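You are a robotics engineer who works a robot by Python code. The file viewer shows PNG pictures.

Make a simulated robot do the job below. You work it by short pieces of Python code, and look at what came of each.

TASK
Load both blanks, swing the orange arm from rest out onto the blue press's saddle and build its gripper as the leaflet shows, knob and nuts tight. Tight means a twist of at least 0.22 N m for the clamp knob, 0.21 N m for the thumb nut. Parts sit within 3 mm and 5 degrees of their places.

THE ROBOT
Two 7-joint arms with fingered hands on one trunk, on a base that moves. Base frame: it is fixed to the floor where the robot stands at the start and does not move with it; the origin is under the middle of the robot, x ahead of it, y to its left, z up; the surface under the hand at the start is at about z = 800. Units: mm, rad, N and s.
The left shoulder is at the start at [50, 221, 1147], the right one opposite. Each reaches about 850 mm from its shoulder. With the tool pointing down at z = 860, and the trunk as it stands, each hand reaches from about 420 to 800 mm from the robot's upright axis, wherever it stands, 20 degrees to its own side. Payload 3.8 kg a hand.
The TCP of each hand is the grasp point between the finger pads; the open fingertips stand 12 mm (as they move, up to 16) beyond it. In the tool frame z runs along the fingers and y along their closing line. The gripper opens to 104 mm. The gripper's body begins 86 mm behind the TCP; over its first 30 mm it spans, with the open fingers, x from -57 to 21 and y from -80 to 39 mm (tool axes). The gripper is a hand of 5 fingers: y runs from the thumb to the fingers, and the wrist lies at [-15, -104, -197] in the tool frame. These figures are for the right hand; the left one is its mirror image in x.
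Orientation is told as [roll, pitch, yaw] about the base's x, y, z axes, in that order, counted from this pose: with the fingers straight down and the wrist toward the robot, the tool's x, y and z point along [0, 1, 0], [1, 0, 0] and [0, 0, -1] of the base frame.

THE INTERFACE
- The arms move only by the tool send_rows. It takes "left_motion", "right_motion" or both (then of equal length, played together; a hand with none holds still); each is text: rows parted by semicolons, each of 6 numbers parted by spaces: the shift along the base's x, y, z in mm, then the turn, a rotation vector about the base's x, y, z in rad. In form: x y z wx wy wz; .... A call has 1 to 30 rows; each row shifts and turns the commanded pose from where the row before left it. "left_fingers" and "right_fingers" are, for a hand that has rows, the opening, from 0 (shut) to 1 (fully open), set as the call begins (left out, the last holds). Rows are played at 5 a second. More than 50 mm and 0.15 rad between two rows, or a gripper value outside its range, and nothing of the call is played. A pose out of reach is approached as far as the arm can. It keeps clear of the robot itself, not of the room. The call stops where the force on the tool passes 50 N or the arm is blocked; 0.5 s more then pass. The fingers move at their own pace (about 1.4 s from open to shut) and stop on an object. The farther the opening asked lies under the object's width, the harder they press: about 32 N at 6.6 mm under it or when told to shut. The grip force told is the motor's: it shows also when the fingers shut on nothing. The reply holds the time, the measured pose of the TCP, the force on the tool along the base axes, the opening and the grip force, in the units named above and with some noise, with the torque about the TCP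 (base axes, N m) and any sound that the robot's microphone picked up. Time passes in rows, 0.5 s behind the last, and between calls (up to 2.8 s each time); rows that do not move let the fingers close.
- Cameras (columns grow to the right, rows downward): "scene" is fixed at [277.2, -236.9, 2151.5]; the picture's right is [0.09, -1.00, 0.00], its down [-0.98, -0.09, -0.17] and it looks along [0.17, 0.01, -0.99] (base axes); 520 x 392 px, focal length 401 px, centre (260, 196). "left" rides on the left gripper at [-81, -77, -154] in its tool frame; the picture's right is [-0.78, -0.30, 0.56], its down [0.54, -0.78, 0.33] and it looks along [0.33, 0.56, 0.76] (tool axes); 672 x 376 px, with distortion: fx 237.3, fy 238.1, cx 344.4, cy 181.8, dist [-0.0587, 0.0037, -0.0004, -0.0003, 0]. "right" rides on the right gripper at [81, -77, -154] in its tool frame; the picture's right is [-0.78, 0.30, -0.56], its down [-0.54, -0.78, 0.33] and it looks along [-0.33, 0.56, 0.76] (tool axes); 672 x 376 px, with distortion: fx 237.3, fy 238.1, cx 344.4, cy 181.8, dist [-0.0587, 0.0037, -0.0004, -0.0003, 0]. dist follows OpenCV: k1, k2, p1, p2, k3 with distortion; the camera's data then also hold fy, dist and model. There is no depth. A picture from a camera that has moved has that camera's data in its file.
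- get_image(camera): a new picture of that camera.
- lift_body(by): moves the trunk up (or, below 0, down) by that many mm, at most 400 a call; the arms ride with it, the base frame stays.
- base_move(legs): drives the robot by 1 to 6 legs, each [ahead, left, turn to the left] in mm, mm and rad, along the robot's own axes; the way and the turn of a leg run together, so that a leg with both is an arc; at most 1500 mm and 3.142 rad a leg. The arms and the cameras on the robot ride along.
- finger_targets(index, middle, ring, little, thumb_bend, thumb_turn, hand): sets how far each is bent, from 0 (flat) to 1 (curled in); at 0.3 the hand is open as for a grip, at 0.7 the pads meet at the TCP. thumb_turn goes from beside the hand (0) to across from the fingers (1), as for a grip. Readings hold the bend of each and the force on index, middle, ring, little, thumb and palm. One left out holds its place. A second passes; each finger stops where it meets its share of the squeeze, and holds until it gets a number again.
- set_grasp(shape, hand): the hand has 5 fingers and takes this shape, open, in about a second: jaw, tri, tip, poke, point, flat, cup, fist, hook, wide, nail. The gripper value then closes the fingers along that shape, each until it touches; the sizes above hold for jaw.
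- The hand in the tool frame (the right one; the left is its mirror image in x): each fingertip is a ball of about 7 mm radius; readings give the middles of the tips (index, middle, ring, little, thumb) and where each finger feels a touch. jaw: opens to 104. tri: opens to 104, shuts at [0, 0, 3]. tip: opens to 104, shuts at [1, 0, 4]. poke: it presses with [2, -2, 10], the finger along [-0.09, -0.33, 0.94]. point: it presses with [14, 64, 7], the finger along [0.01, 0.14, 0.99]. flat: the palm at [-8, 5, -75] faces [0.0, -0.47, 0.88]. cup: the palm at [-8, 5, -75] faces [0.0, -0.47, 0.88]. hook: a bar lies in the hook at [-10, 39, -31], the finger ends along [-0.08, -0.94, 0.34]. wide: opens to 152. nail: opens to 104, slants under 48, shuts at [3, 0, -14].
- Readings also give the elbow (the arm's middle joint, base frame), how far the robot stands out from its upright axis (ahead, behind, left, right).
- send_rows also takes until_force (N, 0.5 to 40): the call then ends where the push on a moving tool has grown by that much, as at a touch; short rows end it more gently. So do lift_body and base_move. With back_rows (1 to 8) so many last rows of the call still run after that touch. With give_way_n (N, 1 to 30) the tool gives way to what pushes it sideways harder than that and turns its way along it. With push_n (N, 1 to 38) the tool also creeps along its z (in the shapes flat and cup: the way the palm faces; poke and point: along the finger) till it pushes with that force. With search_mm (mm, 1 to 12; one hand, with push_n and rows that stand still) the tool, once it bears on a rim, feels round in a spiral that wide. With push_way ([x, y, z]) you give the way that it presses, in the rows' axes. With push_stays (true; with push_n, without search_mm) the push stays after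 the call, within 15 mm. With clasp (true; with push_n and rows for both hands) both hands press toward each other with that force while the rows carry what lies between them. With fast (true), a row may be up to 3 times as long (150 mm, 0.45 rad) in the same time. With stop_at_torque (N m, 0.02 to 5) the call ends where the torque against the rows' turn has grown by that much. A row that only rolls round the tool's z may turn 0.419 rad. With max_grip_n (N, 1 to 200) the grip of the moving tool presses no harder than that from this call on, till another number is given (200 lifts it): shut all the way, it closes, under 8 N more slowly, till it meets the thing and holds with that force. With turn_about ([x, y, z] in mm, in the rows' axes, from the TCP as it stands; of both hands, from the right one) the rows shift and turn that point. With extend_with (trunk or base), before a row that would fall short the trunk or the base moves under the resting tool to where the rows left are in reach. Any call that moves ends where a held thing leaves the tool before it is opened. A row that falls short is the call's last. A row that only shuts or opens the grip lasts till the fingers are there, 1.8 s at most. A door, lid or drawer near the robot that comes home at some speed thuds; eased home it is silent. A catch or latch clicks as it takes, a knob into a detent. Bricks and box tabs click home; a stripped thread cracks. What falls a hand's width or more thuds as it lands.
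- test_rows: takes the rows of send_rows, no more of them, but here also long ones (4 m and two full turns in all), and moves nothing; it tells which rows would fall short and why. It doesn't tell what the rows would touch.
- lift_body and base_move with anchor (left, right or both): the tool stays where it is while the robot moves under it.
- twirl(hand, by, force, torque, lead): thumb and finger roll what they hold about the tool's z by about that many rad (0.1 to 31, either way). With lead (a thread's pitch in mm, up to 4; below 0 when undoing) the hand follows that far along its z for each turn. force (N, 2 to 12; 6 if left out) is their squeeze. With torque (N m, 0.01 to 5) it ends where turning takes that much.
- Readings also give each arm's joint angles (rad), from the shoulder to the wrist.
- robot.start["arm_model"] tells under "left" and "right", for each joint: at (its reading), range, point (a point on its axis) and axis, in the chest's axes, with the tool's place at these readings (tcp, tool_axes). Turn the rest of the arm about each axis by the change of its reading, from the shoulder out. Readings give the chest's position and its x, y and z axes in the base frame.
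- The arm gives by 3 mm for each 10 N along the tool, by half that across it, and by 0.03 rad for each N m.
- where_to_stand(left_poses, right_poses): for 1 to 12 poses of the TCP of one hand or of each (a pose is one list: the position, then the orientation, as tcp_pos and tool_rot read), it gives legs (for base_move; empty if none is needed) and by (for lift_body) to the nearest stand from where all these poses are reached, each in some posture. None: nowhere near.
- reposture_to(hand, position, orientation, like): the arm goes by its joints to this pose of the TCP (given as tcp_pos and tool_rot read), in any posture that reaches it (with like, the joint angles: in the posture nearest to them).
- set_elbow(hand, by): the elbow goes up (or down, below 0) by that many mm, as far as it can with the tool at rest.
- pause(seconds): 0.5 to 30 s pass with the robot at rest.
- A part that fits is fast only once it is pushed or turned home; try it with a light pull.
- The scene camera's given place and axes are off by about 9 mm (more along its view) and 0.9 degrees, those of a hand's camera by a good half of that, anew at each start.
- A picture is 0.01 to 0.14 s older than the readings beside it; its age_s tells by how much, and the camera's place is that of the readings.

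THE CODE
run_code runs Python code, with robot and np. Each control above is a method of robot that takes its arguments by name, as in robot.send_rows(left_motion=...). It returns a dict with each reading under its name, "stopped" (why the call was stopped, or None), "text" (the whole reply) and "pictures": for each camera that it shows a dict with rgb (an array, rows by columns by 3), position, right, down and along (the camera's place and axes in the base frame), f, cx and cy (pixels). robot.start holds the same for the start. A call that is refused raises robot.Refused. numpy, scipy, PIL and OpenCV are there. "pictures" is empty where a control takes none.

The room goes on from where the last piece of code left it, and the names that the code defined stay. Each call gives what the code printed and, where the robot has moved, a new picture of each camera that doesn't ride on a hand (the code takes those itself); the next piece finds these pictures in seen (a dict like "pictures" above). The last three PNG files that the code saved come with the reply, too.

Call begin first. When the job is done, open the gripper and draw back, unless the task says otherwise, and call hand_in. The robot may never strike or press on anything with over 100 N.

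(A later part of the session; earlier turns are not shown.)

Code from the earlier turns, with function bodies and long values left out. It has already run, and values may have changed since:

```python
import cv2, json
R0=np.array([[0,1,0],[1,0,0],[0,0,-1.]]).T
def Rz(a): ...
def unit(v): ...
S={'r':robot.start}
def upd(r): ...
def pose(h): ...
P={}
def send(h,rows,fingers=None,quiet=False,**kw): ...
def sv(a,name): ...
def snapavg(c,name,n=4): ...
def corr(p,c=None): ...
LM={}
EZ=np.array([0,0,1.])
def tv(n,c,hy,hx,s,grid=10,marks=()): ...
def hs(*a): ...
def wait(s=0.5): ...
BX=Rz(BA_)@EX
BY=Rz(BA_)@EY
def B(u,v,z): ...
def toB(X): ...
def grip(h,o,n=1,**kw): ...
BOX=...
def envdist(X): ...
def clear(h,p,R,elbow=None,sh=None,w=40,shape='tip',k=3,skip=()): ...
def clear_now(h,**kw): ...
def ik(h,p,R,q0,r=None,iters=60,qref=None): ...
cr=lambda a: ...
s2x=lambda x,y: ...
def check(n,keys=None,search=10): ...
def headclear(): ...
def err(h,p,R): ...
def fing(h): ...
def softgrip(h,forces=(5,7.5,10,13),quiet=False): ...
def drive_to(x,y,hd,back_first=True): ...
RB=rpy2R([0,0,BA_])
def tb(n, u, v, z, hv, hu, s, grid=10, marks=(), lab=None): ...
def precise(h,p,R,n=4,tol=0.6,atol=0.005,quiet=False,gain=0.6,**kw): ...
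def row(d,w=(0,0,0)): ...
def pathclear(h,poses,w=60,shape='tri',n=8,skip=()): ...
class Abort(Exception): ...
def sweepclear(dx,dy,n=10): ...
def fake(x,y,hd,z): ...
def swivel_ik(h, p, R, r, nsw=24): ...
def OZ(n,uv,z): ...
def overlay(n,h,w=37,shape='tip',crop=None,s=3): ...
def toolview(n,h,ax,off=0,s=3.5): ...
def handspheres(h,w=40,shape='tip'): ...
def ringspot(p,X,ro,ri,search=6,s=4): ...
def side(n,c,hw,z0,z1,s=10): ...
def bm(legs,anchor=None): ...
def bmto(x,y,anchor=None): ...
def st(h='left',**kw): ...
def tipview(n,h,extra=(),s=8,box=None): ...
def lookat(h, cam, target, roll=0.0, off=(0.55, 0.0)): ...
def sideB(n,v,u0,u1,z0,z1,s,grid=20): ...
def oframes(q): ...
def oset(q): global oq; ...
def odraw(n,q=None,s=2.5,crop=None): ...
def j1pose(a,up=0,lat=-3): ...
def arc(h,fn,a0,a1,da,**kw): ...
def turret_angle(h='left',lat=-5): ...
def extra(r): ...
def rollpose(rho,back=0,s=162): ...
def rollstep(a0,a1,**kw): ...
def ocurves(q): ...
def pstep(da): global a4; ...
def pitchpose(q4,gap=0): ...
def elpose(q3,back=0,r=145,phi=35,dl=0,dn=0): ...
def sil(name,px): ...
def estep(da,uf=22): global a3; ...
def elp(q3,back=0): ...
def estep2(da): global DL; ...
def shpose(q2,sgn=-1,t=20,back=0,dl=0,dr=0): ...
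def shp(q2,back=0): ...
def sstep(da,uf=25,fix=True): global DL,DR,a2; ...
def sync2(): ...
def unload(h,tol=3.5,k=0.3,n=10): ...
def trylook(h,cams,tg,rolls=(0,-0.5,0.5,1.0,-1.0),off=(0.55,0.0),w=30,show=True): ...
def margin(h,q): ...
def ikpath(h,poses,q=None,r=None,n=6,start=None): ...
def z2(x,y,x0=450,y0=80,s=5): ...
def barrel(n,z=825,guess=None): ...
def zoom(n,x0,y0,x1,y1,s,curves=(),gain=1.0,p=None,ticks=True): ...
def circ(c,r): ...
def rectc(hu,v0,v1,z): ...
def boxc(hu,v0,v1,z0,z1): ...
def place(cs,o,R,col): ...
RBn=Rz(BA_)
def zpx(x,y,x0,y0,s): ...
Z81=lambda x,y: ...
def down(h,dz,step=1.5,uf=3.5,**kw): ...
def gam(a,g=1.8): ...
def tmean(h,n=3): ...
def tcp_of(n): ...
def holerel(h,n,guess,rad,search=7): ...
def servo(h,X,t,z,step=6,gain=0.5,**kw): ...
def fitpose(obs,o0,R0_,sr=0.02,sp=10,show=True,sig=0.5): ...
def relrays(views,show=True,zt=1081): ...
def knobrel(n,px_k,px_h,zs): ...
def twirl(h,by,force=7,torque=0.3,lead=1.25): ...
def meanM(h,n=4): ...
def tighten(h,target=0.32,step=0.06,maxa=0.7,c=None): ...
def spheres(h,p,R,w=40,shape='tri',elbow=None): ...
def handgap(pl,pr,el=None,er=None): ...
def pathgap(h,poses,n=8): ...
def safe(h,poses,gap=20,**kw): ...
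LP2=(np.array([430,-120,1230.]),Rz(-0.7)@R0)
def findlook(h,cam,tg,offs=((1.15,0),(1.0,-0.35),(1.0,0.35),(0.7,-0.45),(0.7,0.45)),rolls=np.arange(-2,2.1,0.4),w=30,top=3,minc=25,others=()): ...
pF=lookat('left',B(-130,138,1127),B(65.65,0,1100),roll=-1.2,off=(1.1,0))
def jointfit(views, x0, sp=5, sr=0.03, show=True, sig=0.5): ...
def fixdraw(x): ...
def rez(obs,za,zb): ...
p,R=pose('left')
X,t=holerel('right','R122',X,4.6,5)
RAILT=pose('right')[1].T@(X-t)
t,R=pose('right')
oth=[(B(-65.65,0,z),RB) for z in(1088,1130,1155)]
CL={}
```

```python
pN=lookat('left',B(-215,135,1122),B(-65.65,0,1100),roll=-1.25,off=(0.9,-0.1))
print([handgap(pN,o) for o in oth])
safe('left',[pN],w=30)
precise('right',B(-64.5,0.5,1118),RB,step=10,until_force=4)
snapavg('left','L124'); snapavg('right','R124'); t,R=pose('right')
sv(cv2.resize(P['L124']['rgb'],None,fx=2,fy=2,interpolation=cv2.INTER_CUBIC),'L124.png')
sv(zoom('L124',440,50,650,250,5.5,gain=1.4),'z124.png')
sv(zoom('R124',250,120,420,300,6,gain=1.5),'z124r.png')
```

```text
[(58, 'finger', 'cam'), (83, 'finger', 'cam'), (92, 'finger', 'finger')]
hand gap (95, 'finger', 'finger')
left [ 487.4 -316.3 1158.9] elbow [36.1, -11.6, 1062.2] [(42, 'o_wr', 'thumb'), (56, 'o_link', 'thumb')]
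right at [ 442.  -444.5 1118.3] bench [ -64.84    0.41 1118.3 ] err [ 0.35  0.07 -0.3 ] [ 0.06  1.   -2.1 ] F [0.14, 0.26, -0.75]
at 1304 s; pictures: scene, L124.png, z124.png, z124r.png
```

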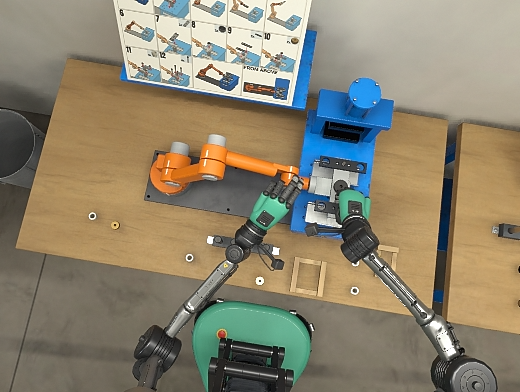

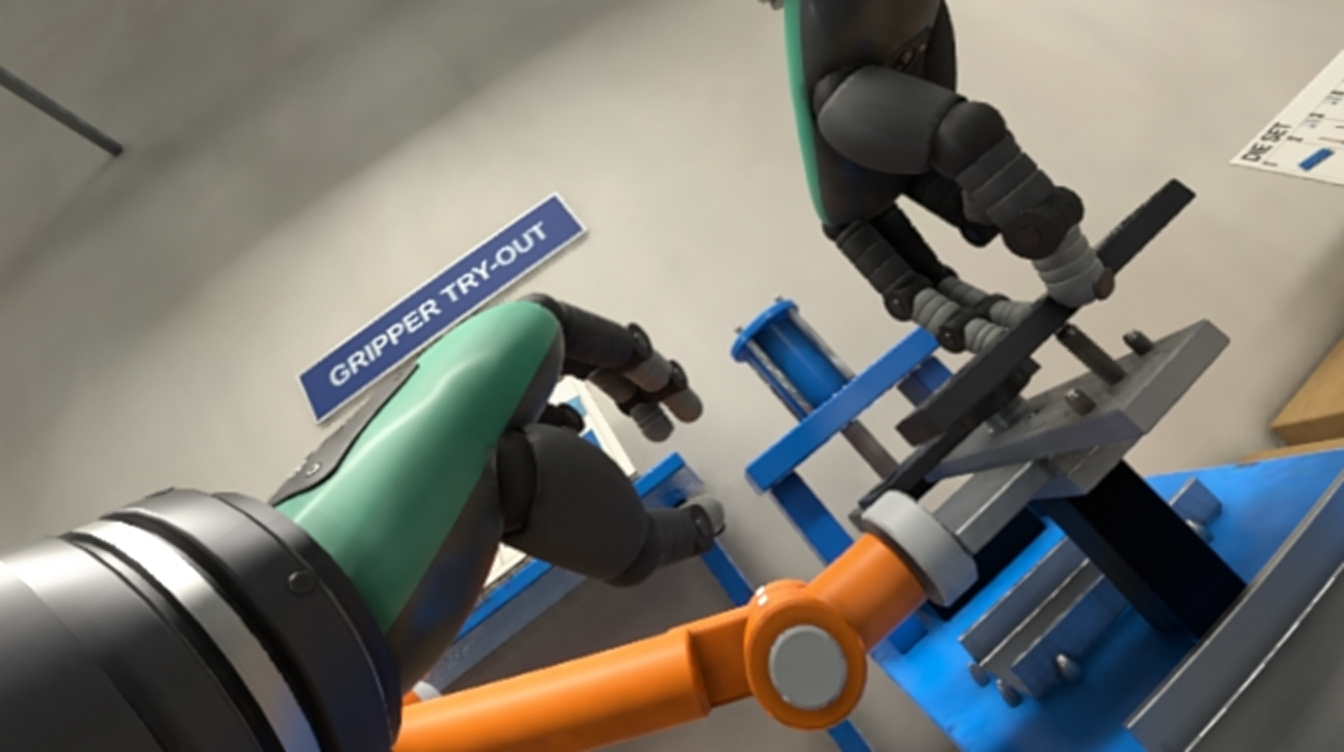

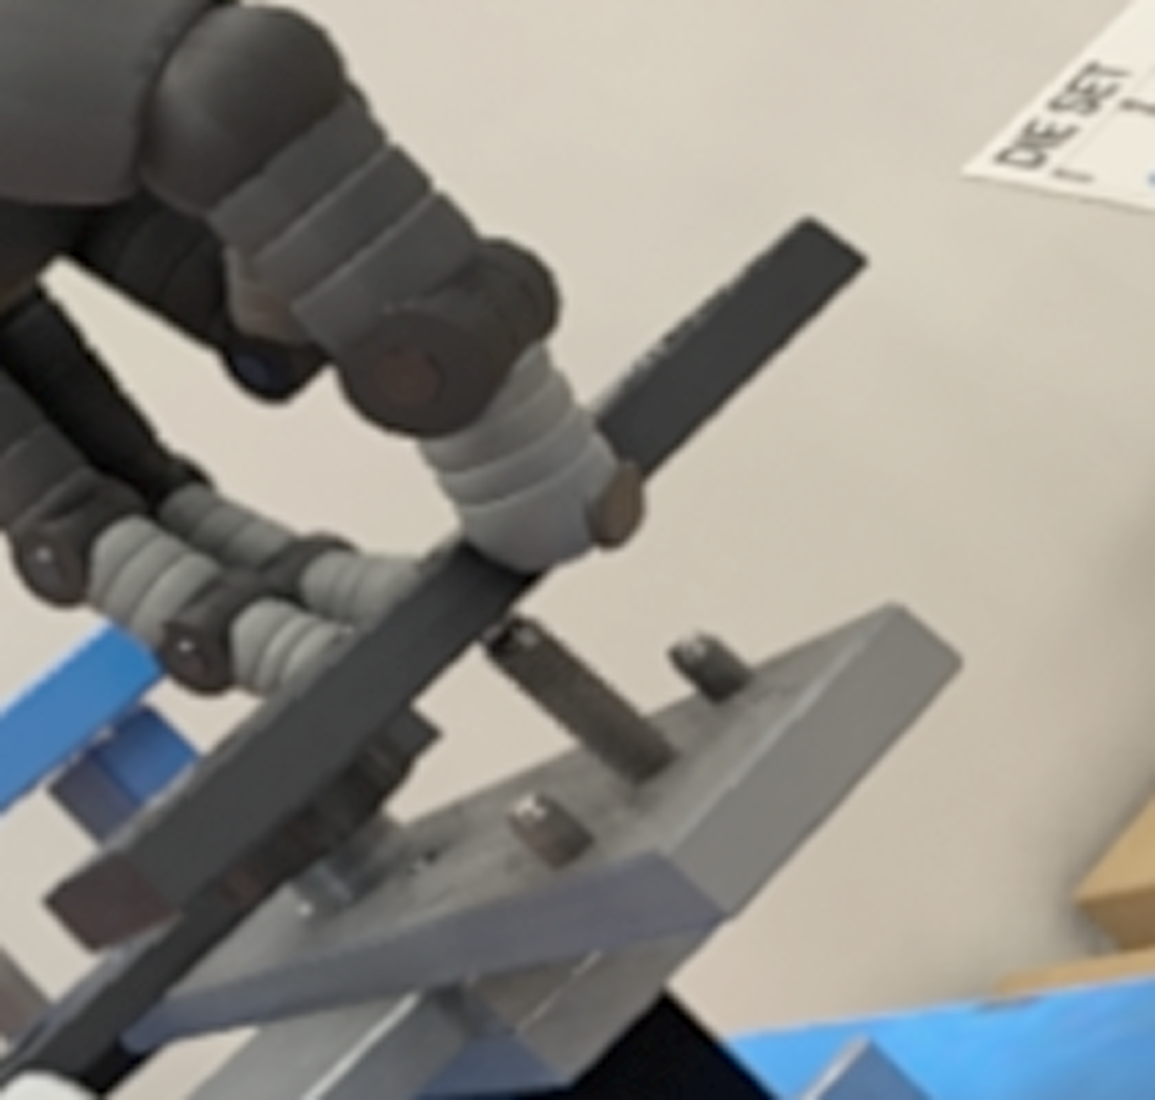

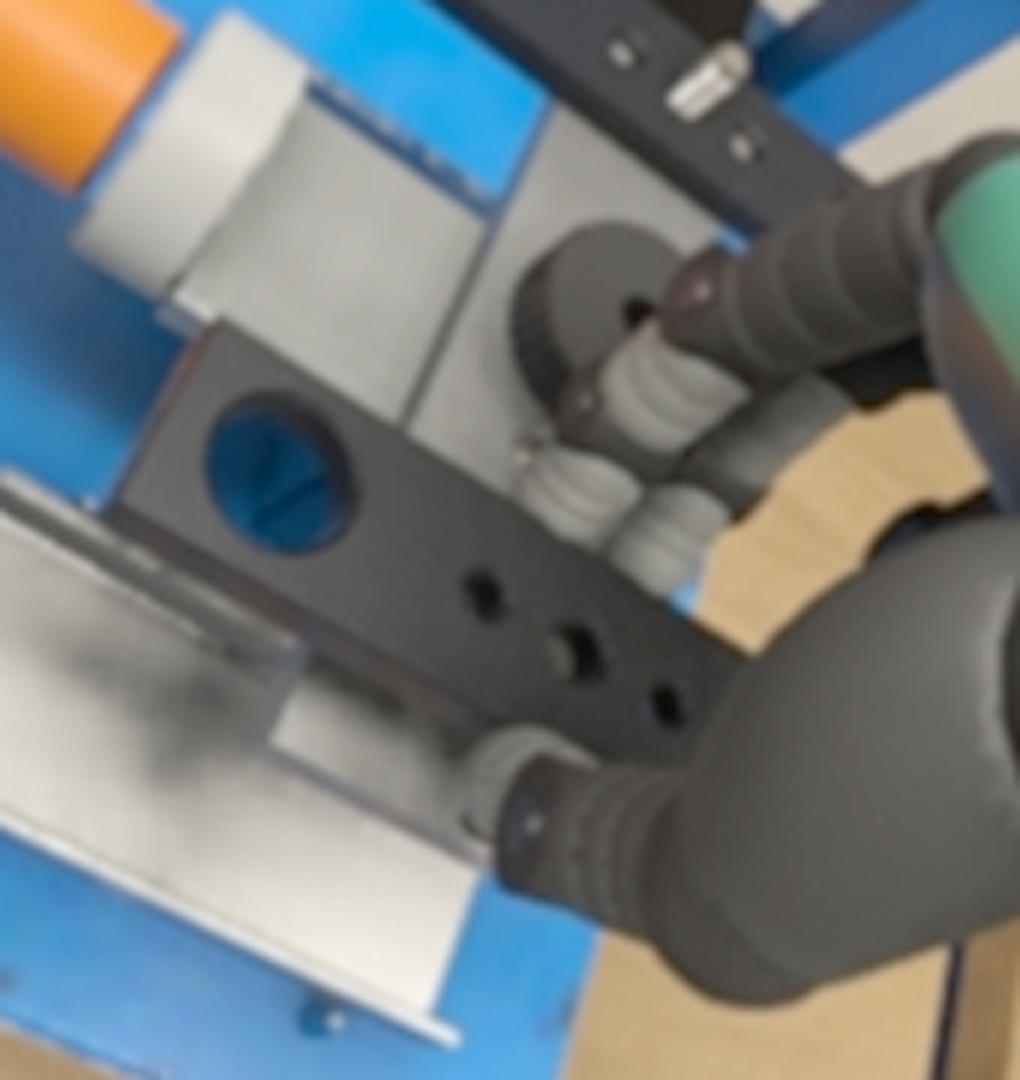

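```python
FLN=[('sN',(506,638)),('sNb',(652,762)),('dNp',(527,812)),('dNpb',(572,850)),('dNm',(688,650)),('cNp',(660,850)),('cNm',(897,602)),((-85,-22,-10),(965,662)),((-85,22,-10),(727,915))]
x=jointfit([('L124',(440,50,5.5),FLN,
   [((-14.5,-64,0),(811,216)),((-14.5,-64,-8),(870,262)),((-14.5,64,0),(124,857)),((-14.5,64,-8),(176,912)),((14.5,64,0),(44,902)),((14.5,64,-8),(92,950))]),
  ('R124',(250,120,6),[('kn',(640,316)),('cNp',(270,740)),(((-85,-22,0),(-85,22,0)),(480,850)),(((-80,22,0),(80,22,0)),(412,432)),(((-80,22,0),(80,22,0)),(555,110)),((65.65,16,7.3),(624,52)),((65.65,-16,7.3),(745,146))],
   [((14.5,64,0),(221,320)),((-14.5,64,0),(117,497)),((0,47.5,0),(283,470)),((0,16,0),(485,593)),((0,0,0),(580,652)),((0,-16,0),(668,706))])],(-65.65,0,36))
```

```text
part at [-65.15  -1.15  35.04] offset [ 0.5  -1.15 -0.96] +- [0.34 0.28 0.23] rot mrad [-14.61  -0.11 -18.41] +- [ 4.13 10.25  4.49] 
 cam shifts [array([-1.22,  0.8 ,  0.05]), array([-1.29, -1.02,  0.38])] res [-0.4 -0.9  0.4  1.5 -0.7 -1.  -0.2  0.4 -0.4 -0.1 -0.8 -0.7 -0.3 -0.1  1.   0.7  1.   0.8  0.2  0.6 -0.7 -0.5 -0.1 -0.2  0.3 -0.1  0.6 -0.  -0.1
 -0.2  1.2 -0.   0.7  0.4  0.1  0.2  0.2 -0.1 -0.1 -0.5 -0.1  0.6 -1.  -0.1  0.2  0.3  0.3 -0.3  0.3 -0.7  0.  -0.7  0.1]
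at 1304 s; pictures: none, as the robot has not moved
```

```python
send('right',[np.r_[(-BX*0.3+BY*0.8-EZ*2.0)/2,0.005,0,0.009]]*2,quiet=True); wait(0.5); print(toB(pose('right')[0]))
s=down('right',11,step=1.2,uf=3)
snapavg('left','L125'); snapavg('right','R125')
sv(hs(zoom('L125',440,70,650,250,4.3,gain=1.4),zoom('R125',250,160,380,300,4.5,gain=1.5)),'z125.png')
```

```text
[ -66.18    1.03 1114.8 ]
t=1306.3 right pos [442.1, -444.5, 1113.3] rot [0.008, -0.001, -0.043] F [-2.9, 1.2, -1.8] M [0.02, 0.0, -0.02] w 23.4 g 11.1 stop: stopped in row 4 (right hand): the force on the tool changed by as much as was asked; the commanded pose now lies on the row's line, as far along as the tool got right_touch=[[8.2, 13.8, 3.9], [-9.6, 14.9, 4.9], None, None, [-0.4, -15.5, 2.7]] right joints allow a turn about the tool's z of=[1.92, -1.92] stopped in row 4 (right hand)=the force on the tool changed by as much as was asked; the commanded pose now lies on the row's line, as far along as the tool got
bench [ -64.63    0.22 1113.5 ] F [-1.57  1.11 -1.54] M [ 0.01  0.01 -0.01] w 23.3 STOP {}
at 1307 s; pictures: scene, z125.png
```

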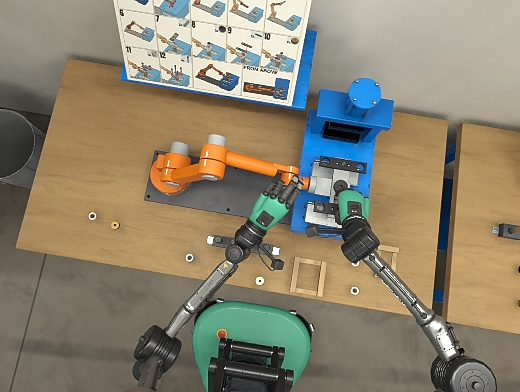

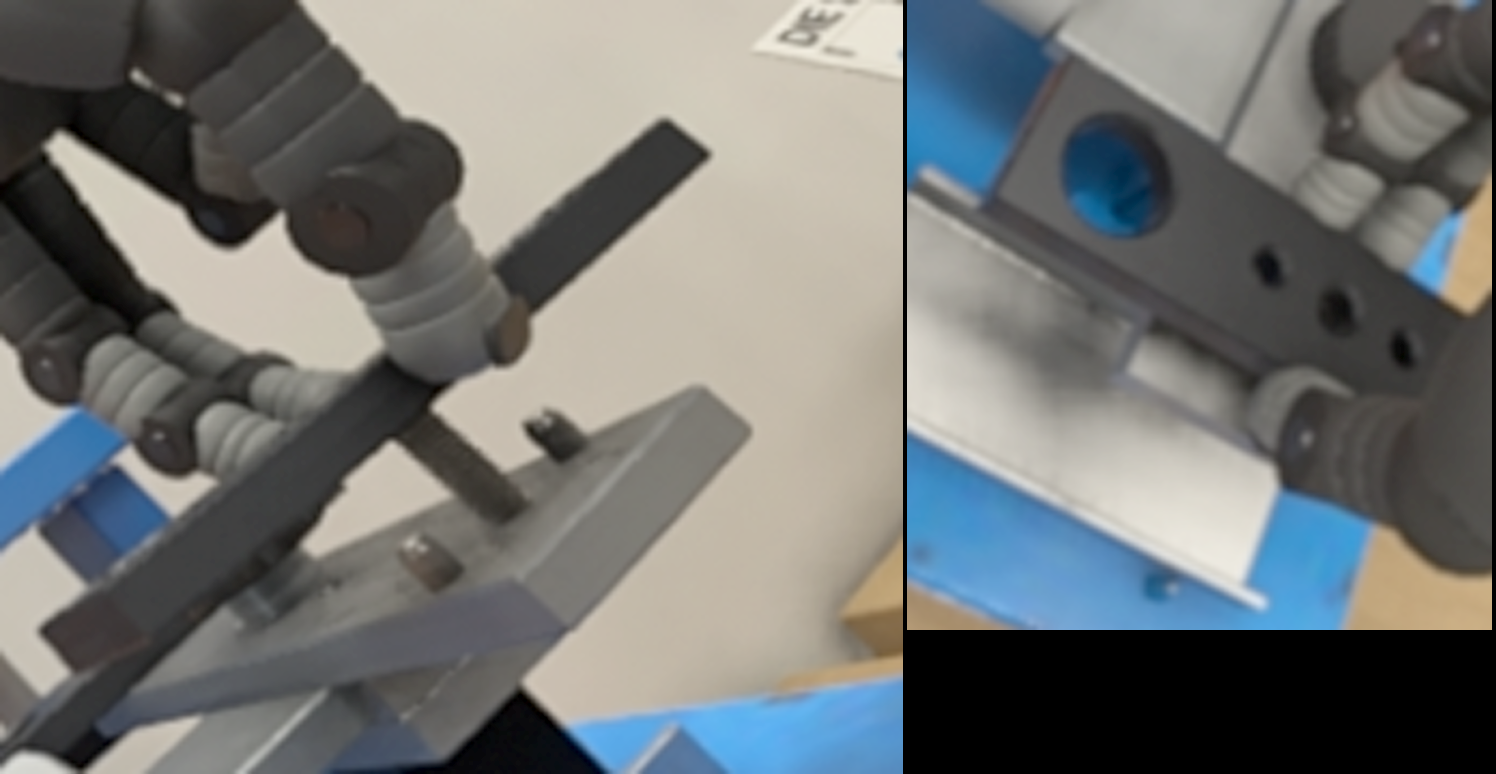

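```python
send('right',[np.r_[-BX*0.9+BY*0.6,0,0,0]],quiet=True); r=wait(0.6); print(RBn.T@r['right_mean force'])
s=down('right',10,step=1.2,uf=4)
snapavg('left','L126'); snapavg('right','R126')
sv(hs(zoom('L126',440,70,650,250,4.3,gain=1.4),zoom('R126',250,160,380,300,4.5,gain=1.5)),'z126.png')
```

```text
[-1.45  1.46 -1.92]
bench [ -66.37    2.42 1103.2 ] F [-0.86  0.52 -0.77] M [-0.01 -0.02 -0.01] w 23.3  {}
at 1311 s; pictures: scene, z126.png
```

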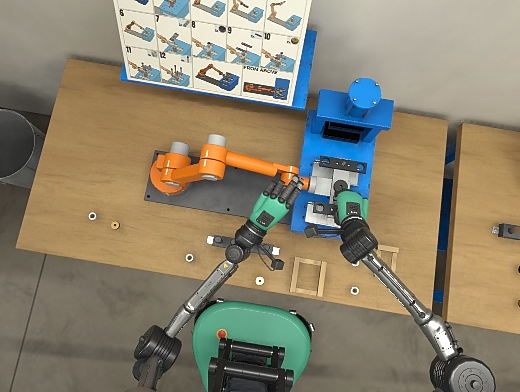

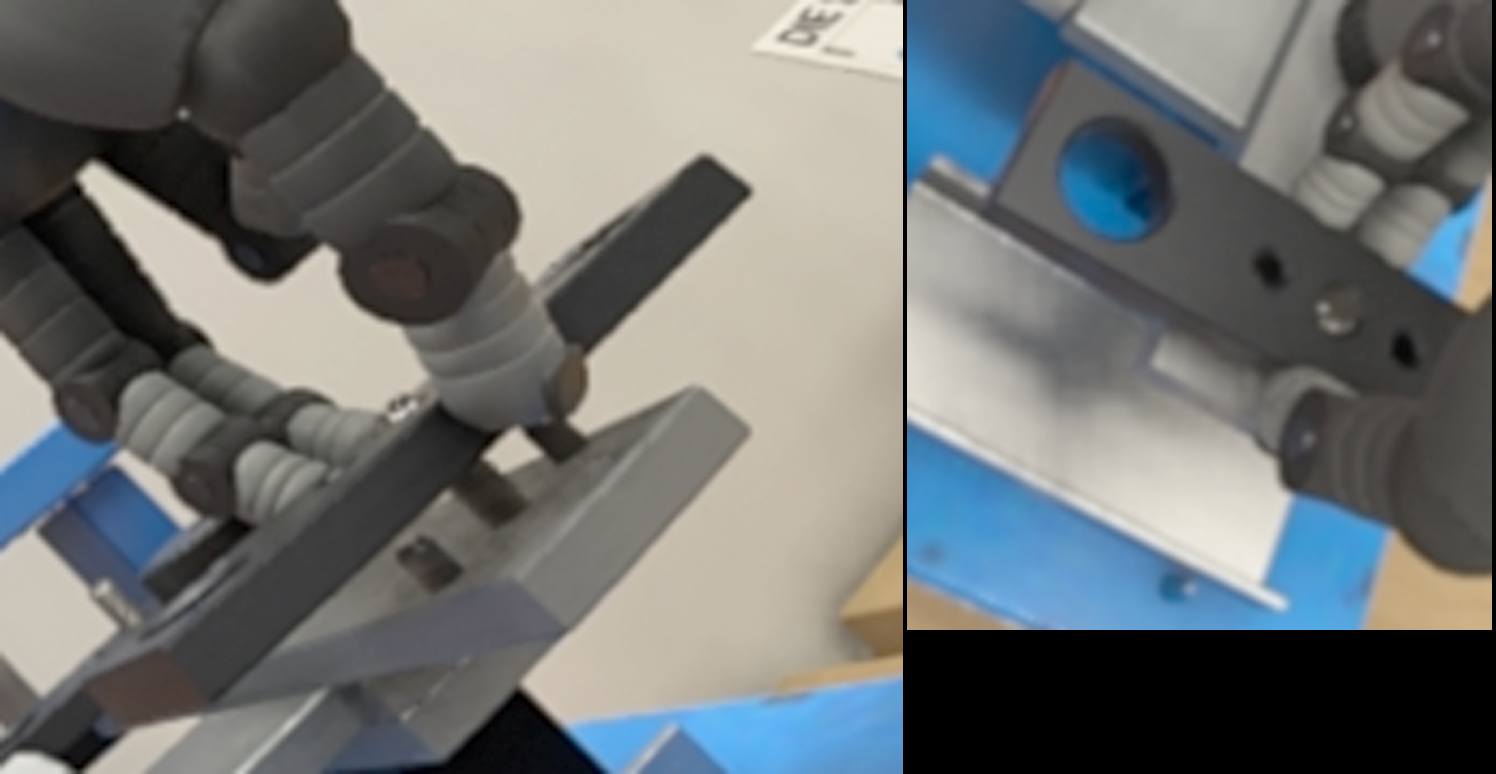

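```python
send('right',[np.r_[-BX*0.4+BY*0.2,0,0,0]],quiet=True)
s=down('right',12.5,step=1.0,uf=3.5)
snapavg('left','L127'); snapavg('right','R127'); fing('right')
z=pose('right')[0][2]
if z<1094.5:
    grip('right',0.36,n=4); print(extra(S['r']))
    send('right',[np.r_[0,0,7,0,0,0]]*7,quiet=True); wait(0.5)
snapavg('left','L128'); snapavg('right','R128')
sv(hs(zoom('L127',460,100,650,260,3.9,gain=1.4),zoom('L128',460,100,650,260,3.9,gain=1.4)),'z127.png'); sv(zoom('R128',230,120,400,320,5,gain=1.5),'z128r.png')
```

```text
t=1314.1 right pos [441.0, -443.3, 1092.7] rot [0.006, -0.003, -0.043] F [0.0, -0.3, 0.6] M [-0.04, -0.03, -0.02] w 24.0 g 11.4 stop: stopped in row 13 (right hand): the force on the tool changed by as much as was asked; the commanded pose now lies on the row's line, as far along as the tool got right_touch=[[8.6, 14.1, 3.8], [-10.1, 14.9, 6.1], None, None, [0.2, -15.8, 3.3]] right joints allow a turn about the tool's z of=[2.094, -1.92] stopped in row 13 (right hand)=the force on the tool changed by as much as was asked; the commanded pose now lies on the row's line, as far along as the tool got
bench [ -65.91    1.44 1092.7 ] F [-0.3   0.14  1.29] M [-0.01 -0.02 -0.02] w 24.0 STOP {}
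right w 24.0 g 10.7 ff [5.1, 7.4, 0.0, 0.0, 10.6, 0.0] tips [[9.0, 18.9, 3.6], [-9.1, 19.2, 3.4], [-0.1, -20.6, 3.2]] F [-0.29, 0.16, 1.29] M [-0.01, -0.02, -0.02] right_touch=[[9.2, 14.1, 3.9], [-11.2, 14.8, 7.3], None, None, [-0.3, -15.2, 3.1]]
{}
at 1319 s; pictures: scene, z127.png, z128r.png
```

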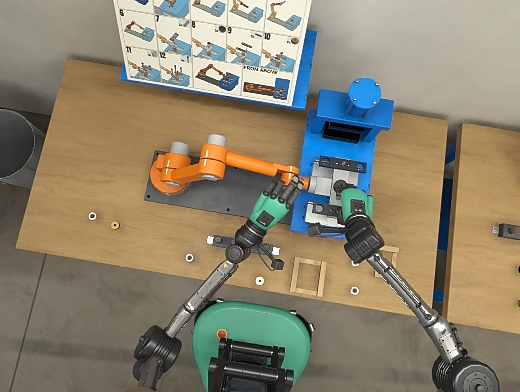

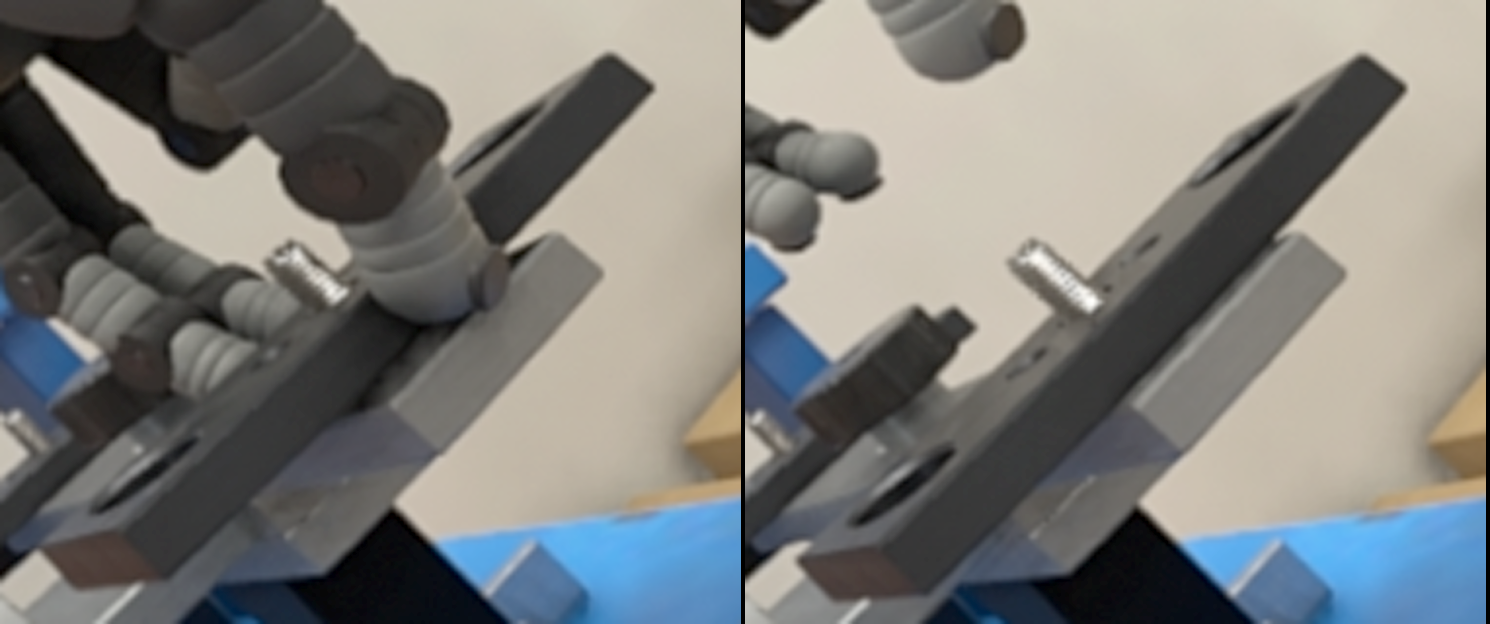

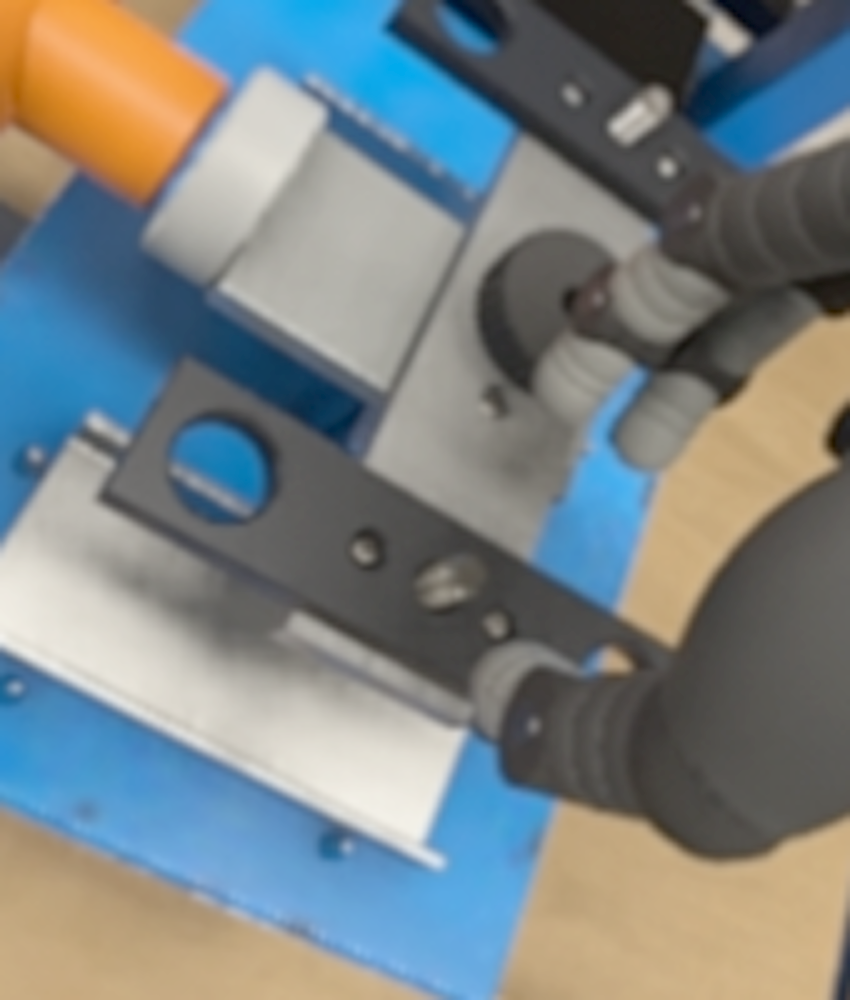

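```python
BOX['railN']=([-80.5,-64,1080],[-51,64,1089])
p,R=pose('left'); safe('left',[(p+np.array([-30,50,50]),R),LP2],w=30)
safe('right',[(B(-70,0,1170),RB),(B(-190,0,1130),Rz(0.3)@R0)],w=40)
upd(robot.set_grasp(shape='tip',hand='right')); grip('right',0.38,n=5)
N=LM['nutR'].copy(); RN=Rz(0.35)@R0
safe('right',[(np.r_[N[0]+30,N[1]-60,1000],RN),(np.r_[N[:2]+[-0.8,-1],865],RN)],w=40,shape='tip')
X,t=holerel('right','R129',np.r_[N[:2],816.3],4.2,6)
servo('right',X,t,838,gain=0.6,step=8)
X,t=holerel('right','R130',X,4.2,5)
sv(hs(tv('R130',np.r_[t[:2],816.3],25,25,10,marks=[(t[0],t[1],0,13.5)]),side('R130',X-unit(np.r_[(X-corr('R130')['position'])[:2],0])*13.5,22,792,835,11)),'nut130.png')
```

```text
hand gap (81, 'finger', 'cam')
left [ 457.7 -263.2 1205.8] elbow [48.1, 83.7, 1097.1] [(103, 'o_fore', 'thumb'), (110, 'o_el', 'knuckle')]
left [ 429.5 -121.7 1230.1] elbow [113.8, 157.0, 1338.2] [(64, 'o_el', 'finger'), (73, 'o_up', 'finger')]
hand gap (190, 'cam', 'cam')
right [ 437.  -444.4 1170.3] elbow [92.1, -678.0, 1329.9] [(65, 'knob', 'finger'), (75, 'o_stud', 'finger')]
right [ 316.  -436.4 1131. ] elbow [12.9, -736.0, 1317.8] [(81, 'railN', 'finger'), (83, 'xbar', 'finger')]
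hand gap (233, 'cam', 'cam')
right [ 260.2 -321.5  998.9] elbow [71.3, -683.5, 1245.4] [(91, 'plg3', 'finger'), (110, 'bed', 'finger')]
right [ 226.8 -262.9  866. ] elbow [87.3, -621.5, 1169.6] [(50, 'plg3', 'knuckle'), (54, 'plg2', 'finger')]
R129 score 0.82 hole [ 227.97 -261.11  816.3 ] minus TCP [  1.17   1.79 -49.7 ]
R130 score 0.44 hole [ 227.4  -260.89  816.3 ] minus TCP [ -0.1   -0.09 -23.9 ]
at 1335 s; pictures: scene, nut130.png
```

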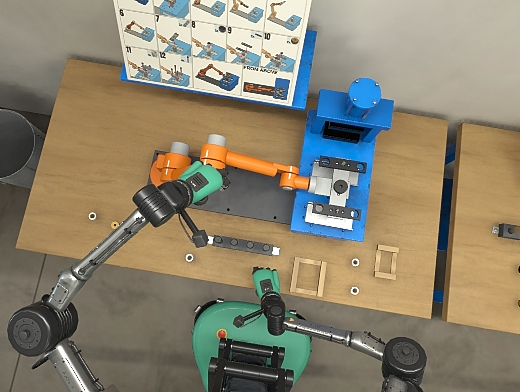

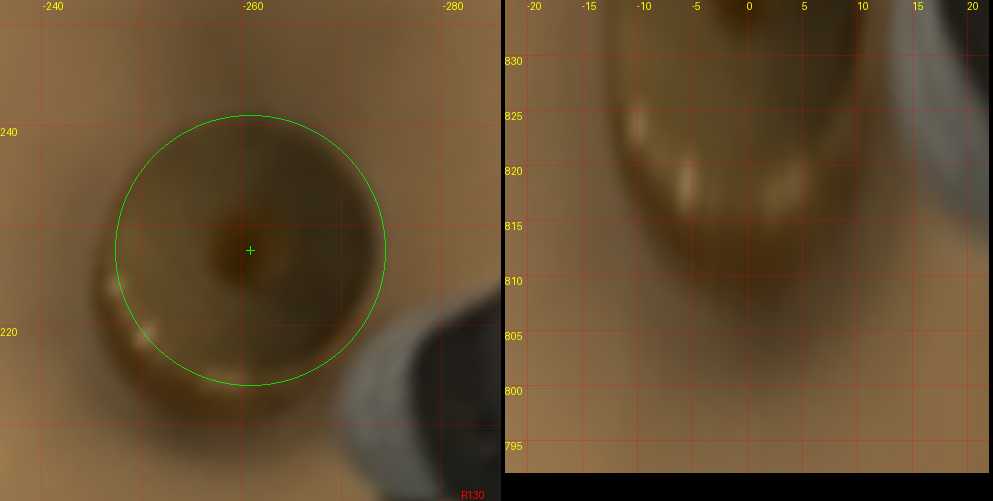

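```python
servo('right',t+[0,0.5,0],t,815.4,gain=0.5,step=4,until_force=3)
snapavg('right','R131'); t,R=pose('right'); print(t)
sv(hs(gam(tv('R131',np.r_[t[:2],816],25,25,10,marks=[(t[0],t[1],0,13)]),1.4),tipview('R131','right',s=5,box=50)),'nut131.png')
```

```text
[ 226.3 -262.4  814. ]
at 1338 s; pictures: scene, nut131.png
```

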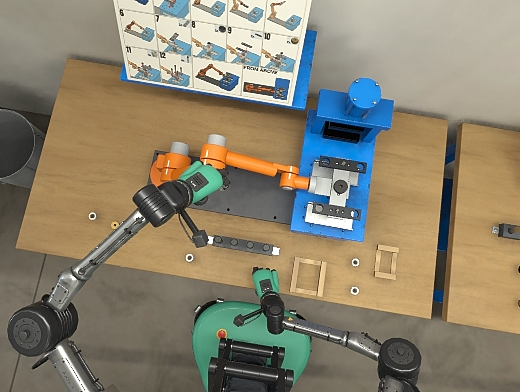

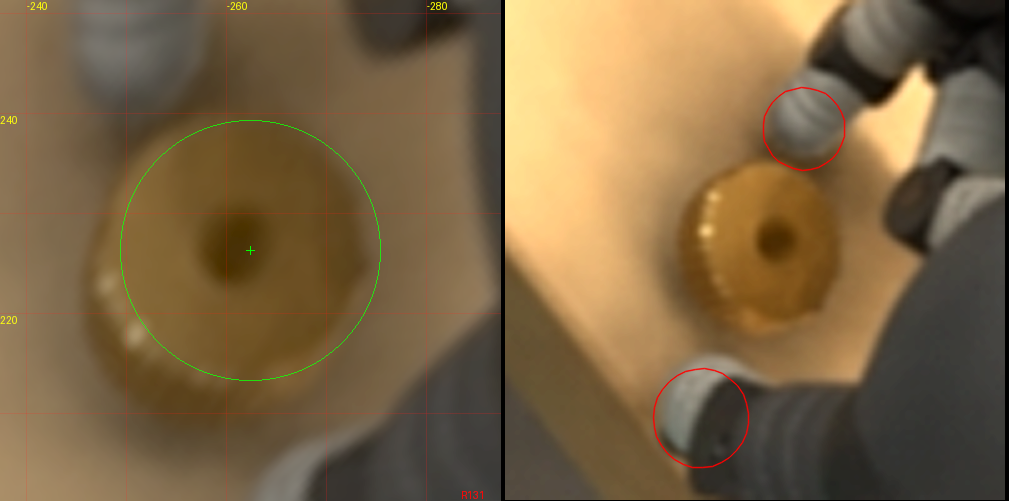

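```python
send('right',[np.r_[0.1,0.7,0.7,0,0,0]],quiet=True); wait(0.6)
snapavg('right','R132'); t,R=pose('right'); print(t); a=gam(tv('R132',np.r_[t[:2],816],20,20,10,marks=[(t[0],t[1],0,13)]),1.4)
grip('right',0.3,n=2); softgrip('right',(3,5,7))
snapavg('right','R133'); t,R=pose('right'); b=gam(tv('R133',np.r_[t[:2],816],20,20,10,marks=[(t[0],t[1],0,13)]),1.4); dzn=816-t[2]
send('right',[np.r_[0,0,5,0,0,0]]*5,quiet=True); wait(0.6); fing('right')
snapavg('right','R134'); t,R=pose('right'); c=gam(tv('R134',np.r_[t[:2],t[2]+dzn],20,20,10,marks=[(t[0],t[1],0,13)]),1.4); print(dzn)
sv(hs(a,b,c),'nut134.png')
```

```text
[ 227.9 -261.7  815.3]
right w 20.6 g 7.1 ff [6.8, 0.0, 0.0, 0.0, 6.9, 0.0] tips [[-0.5, 17.3, 4.1], [0.2, -20.5, 3.8]] F [0.0, -0.09, -0.14] M [0.0, 0.01, -0.02] right_touch=[[0.0, 13.3, 4.2], None, None, None, [1.1, -14.0, 3.6]]
right w 20.6 g 7.4 ff [6.8, 0.0, 0.0, 0.0, 6.8, 0.0] tips [[0.8, 17.3, 3.7], [0.2, -20.5, 3.8]] F [-0.01, -0.11, -0.56] M [0.0, 0.04, 0.04] right_touch=[[0.8, 13.0, 3.8], None, None, None, [1.3, -14.3, 3.7]]
0.7000000000000455
at 1345 s; pictures: scene, nut134.png
```

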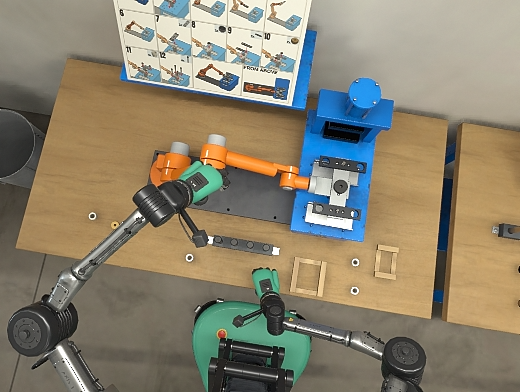

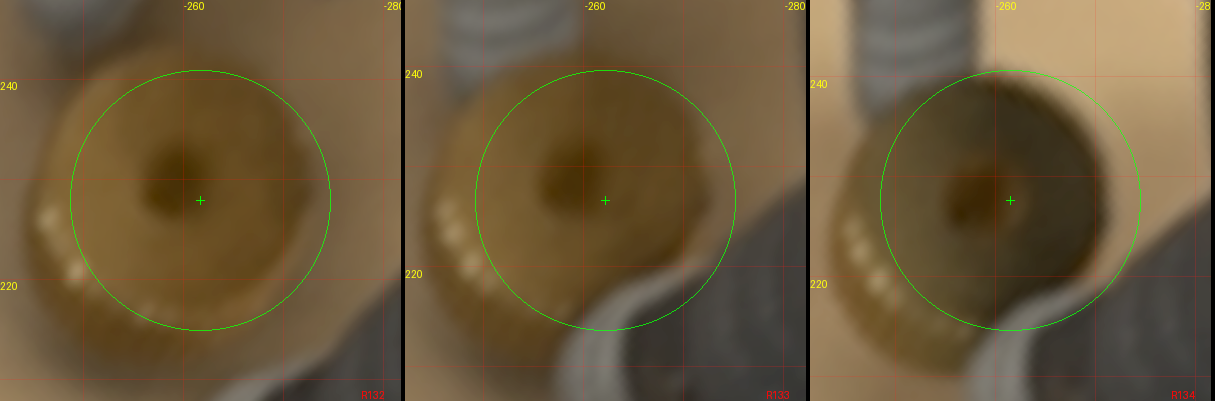

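```python
RF=Rz(0.65)@R0
print(ikpath('right',[(B(-200,50,1000),RN),(B(-170,0,1160),RN),(B(65.65,0,1160),RF),(B(65.65,0,1100),RF)]))
t,R=pose('right'); NT=R.T@np.array([0.3,2.7,0.7]); print(NT)
safe('right',[(np.r_[t[:2],930],RN),(B(-235,110,1020),RN),(B(-170,20,1160),RN),(B(65.65,0,1165),RF)],w=28,shape='tip',step=25)
safe('left',[(pF[0]+np.array([-40,40,40]),pF[1]),pF],w=30)
precise('right',B(65.65,0,1125.7)-RF@NT,RF,step=10,until_force=4)
snapavg('left','L135'); snapavg('right','R135'); t,R=pose('right')
sv(zoom('L135',500,110,650,250,7,gain=1.4),'z135.png')
sv(zoom('R135',250,160,400,320,6,gain=1.5),'z135r.png')
```

```text
(None, None, -1)
[ 2.43  1.22 -0.7 ]
hand gap (208, 'cam', 'cam')
Traceback (most recent call last):
  File "code205", line 5, in <module>
    safe('right',[(np.r_[t[:2],930],RN),(B(-235,110,1020),RN),(B(-170,20,1160),RN),(B(65.65,0,1165),RF)],w=28,shape='tip',step=25)
    ~~~~^^^^^^^^^^^^^^^^^^^^^^^^^^^^^^^^^^^^^^^^^^^^^^^^^^^^^^^^^^^^^^^^^^^^^^^^^^^^^^^^^^^^^^^^^^^^^^^^^^^^^^^^^^^^^^^^^^^^^^^^^^
  File "code182", line 19, in safe
    return _safe0(h,poses,**kw)
  File "code51", line 9, in safe
    if 'every row' not in t: raise Abort(t)
                             ^^^^^^^^^^^^^^
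Abort: right hand would fall short: row 4 (row 4: the arm is stretched; short by 6.0 mm and 0.0 rad; no clear posture reaches the last pose from here; it does with the base 100.0 mm ahead and 0.0 to the left; it does with the tool turned by [-0.035, -0.262, 0.0] rad about the base axes; with extend_with the robot looks for a place from which the rows are in reach)
at 1345 s; pictures: scene
```

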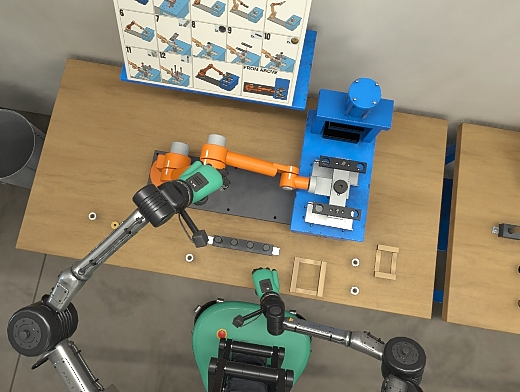

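```python
safe('right',[(np.r_[t[:2],930],RN),(B(-235,110,1020),RN),(B(-180,0,1165),RN)],w=28,shape='tip',step=25)
print(sweepclear(85,0))
bmto(-45,-256,anchor='left')
safe('right',[(B(65.65,0,1165),RF)],w=28,shape='tip',step=25)
safe('left',[(pF[0]+np.array([-40,40,40]),pF[1]),pF],w=30)
precise('right',B(65.65,0,1125.7)-RF@NT,RF,step=10,until_force=4)
snapavg('left','L135'); snapavg('right','R135'); t,R=pose('right')
sv(zoom('L135',500,110,650,250,7,gain=1.4),'z135.png')
sv(zoom('R135',250,160,400,320,6,gain=1.5),'z135r.png')
```

```text
hand gap (220, 'cam', 'cam')
right [ 227.8 -261.3  929.9] elbow [91.7, -631.7, 1195.5] [(62, 'plg3', 'finger'), (69, 'plg2', 'finger')]
right [ 279.2 -325.2 1018.9] elbow [75.1, -680.4, 1258.8] [(101, 'railN', 'knuckle'), (105, 'bed', 'finger')]
right [ 327.2 -438.5 1166.8] elbow [19.2, -733.5, 1319.5] [(103, 'stA', 'finger'), (104, 'railN', 'finger')]
{'left': (57, 'o_el', 'finger'), 'right': (65, 'stA', 'finger')}
base [-31.4, -257.8, -0.051] stop None | L [ 430.8 -122.2 1229.7] [158.1, 199.3, 1336.2] [(68, 'o_el', 'finger'), (77, 'o_up', 'finger')] | R [ 416.  -435.5 1164.9] [(66, 'stA', 'finger')] [(352, 'plg3'), (353, 'plg1')]
hand gap (220, 'cam', 'cam')
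right [ 572.9 -454.4 1166.4] elbow [199.1, -653.7, 1315.7] [(35, 'cyl', 'knuckle'), (65, 'frame', 'knuckle')]
hand gap (107, 'finger', 'finger')
left [ 524.3 -253.  1229.1] elbow [172.2, 136.0, 1165.2] [(76, 'o_fore', 'thumb'), (87, 'o_el', 'wrist')]
left [ 564.8 -290.6 1187.3] elbow [191.8, 82.7, 1148.7] [(43, 'o_fore', 'thumb'), (60, 'o_wr', 'thumb')]
right at [ 572.7 -455.  1125. ] bench [  66.25   -2.22 1125.  ] err [ 0.03 -0.41 -0.  ] [ 2.01 -0.98 -3.  ] F [0.16, -0.23, -0.59]
at 1365 s; pictures: scene, z135.png, z135r.png
```

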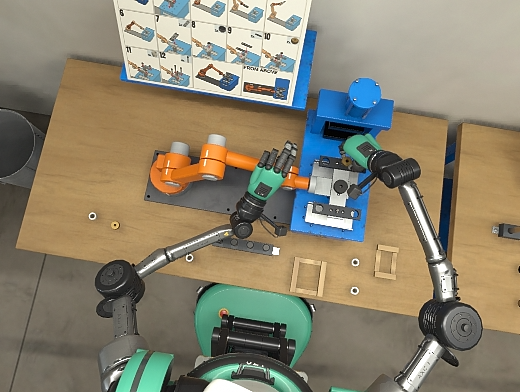

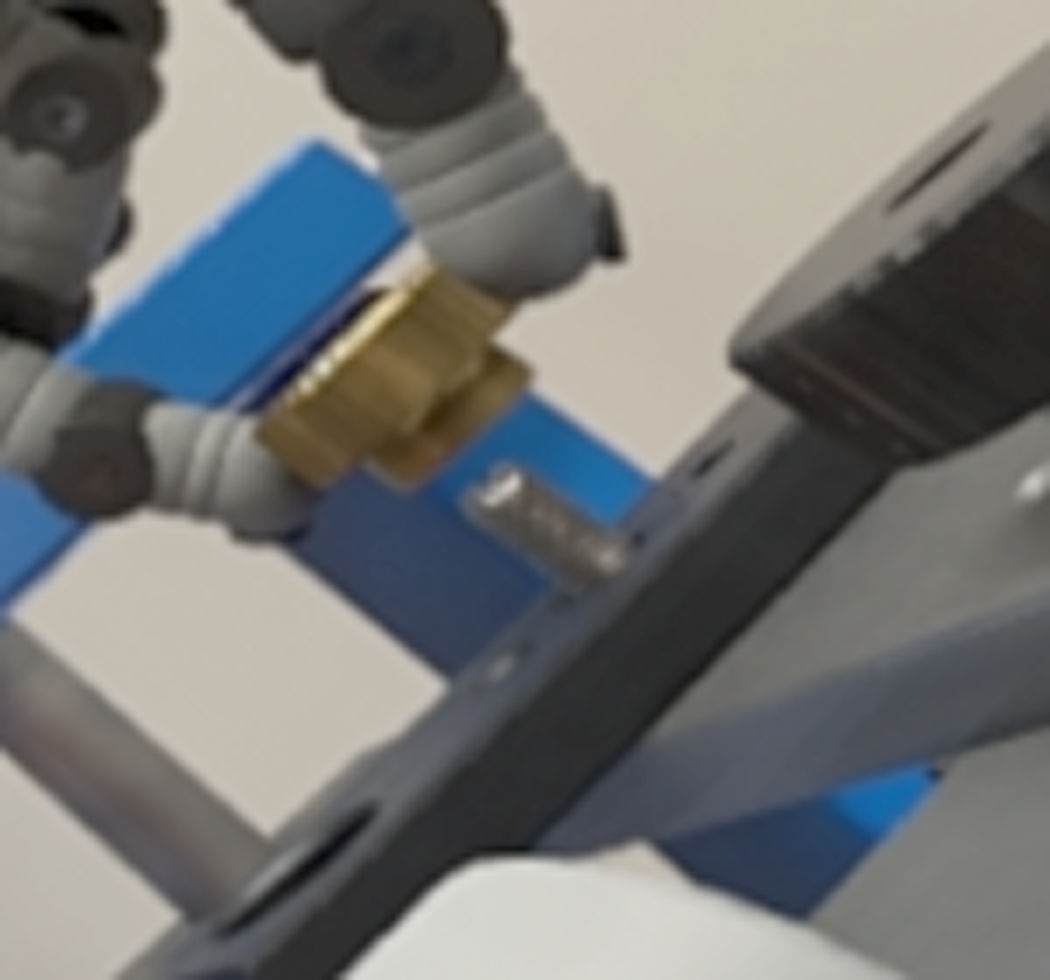

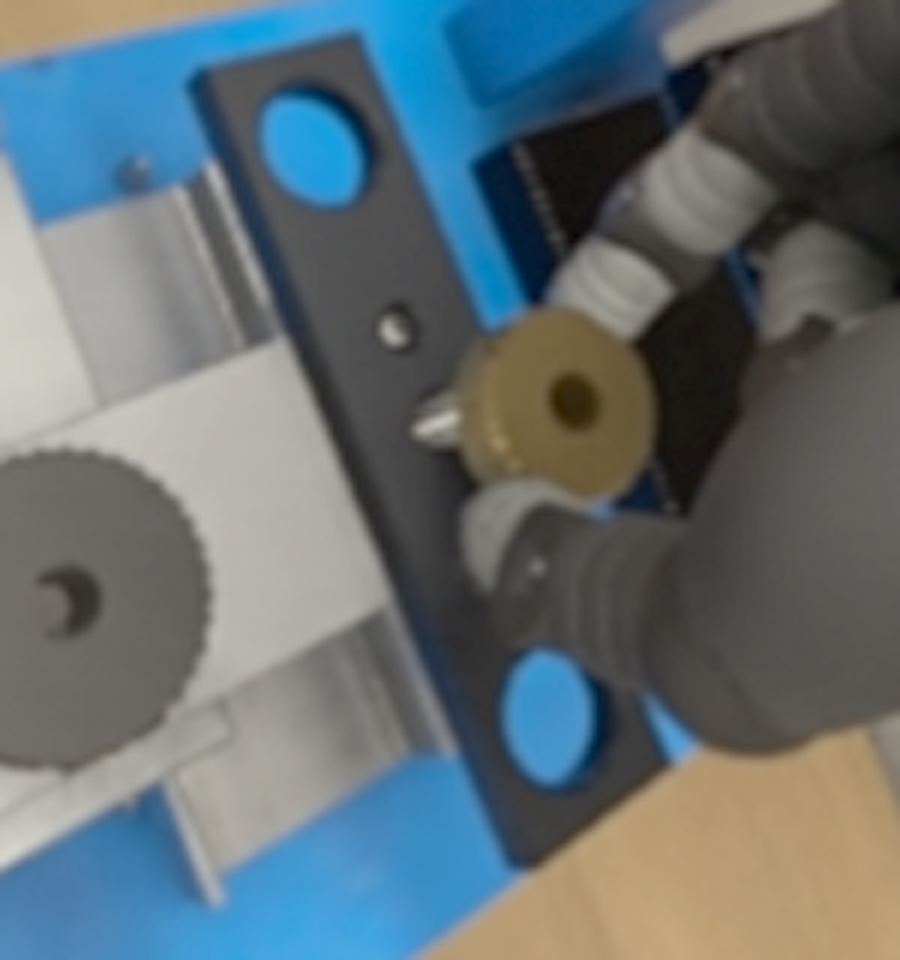

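```python
UF=65.65
FL2=[('sF',(492,492)),((UF,0,8),(598,575)),('kn',(940,167)),((UF,16,8),(497,668)),((UF,-16,8),(710,460)),((UF,47.5,8),(297,870))]
x=jointfit([('L135',(500,110,7),FL2,[((0,0,0),(467,435)),((0,0,16),(347,348))]),
  ('R135',(250,160,6),[((UF-14.5,64,8),(213,72)),((UF+14.5,64,8),(360,35)),((UF-14.5,-64,8),(531,865)),((UF+14.5,-64,8),(670,760)),((UF,47.5,8),(322,143)),((UF,16,8),(398,327)),('kn',(70,600))],[((0,0,16),(573,403))])],(UF,0,29),sr=0.02)
```

```text
part at [66.25 -3.27 26.6 ] offset [ 0.6  -3.27 -2.4 ] +- [0.6  0.43 0.31] rot mrad [ 2.55 -3.56 -0.  ] +- [17.55 18.81 20.  ] 
 cam shifts [array([-0.28, -0.44,  1.02]), array([ 0.64, -1.56, -0.16])] res [-1.6 -2.3  1.6 -0.1 -0.9 -0.4  1.4  0.6 -0.2  2.5 -0.2 -0.2  0.6  0.5 -0.4 -0.6 -1.  -0.3  0.2 -0.3 -0.2 -0.3 -0.7  0.3  0.6  0.3  0.4  0.2  0.4
  0.3  0.1 -0.2]
at 1365 s; pictures: none, as the robot has not moved
```

```python
send('right',[np.r_[(-BX*0.4+BY*2.9-EZ*1.5)/3,0,0,0]]*3,quiet=True); wait(0.6); print(toB(pose('right')[0]))
snapavg('left','L136'); snapavg('right','R136')
sv(hs(zoom('L136',520,130,610,210,9,gain=1.4),zoom('R136',280,160,370,300,6,gain=1.5)),'z136.png')
```

```text
[  65.98    0.66 1122.8 ]
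at 1366 s; pictures: scene, z136.png
```

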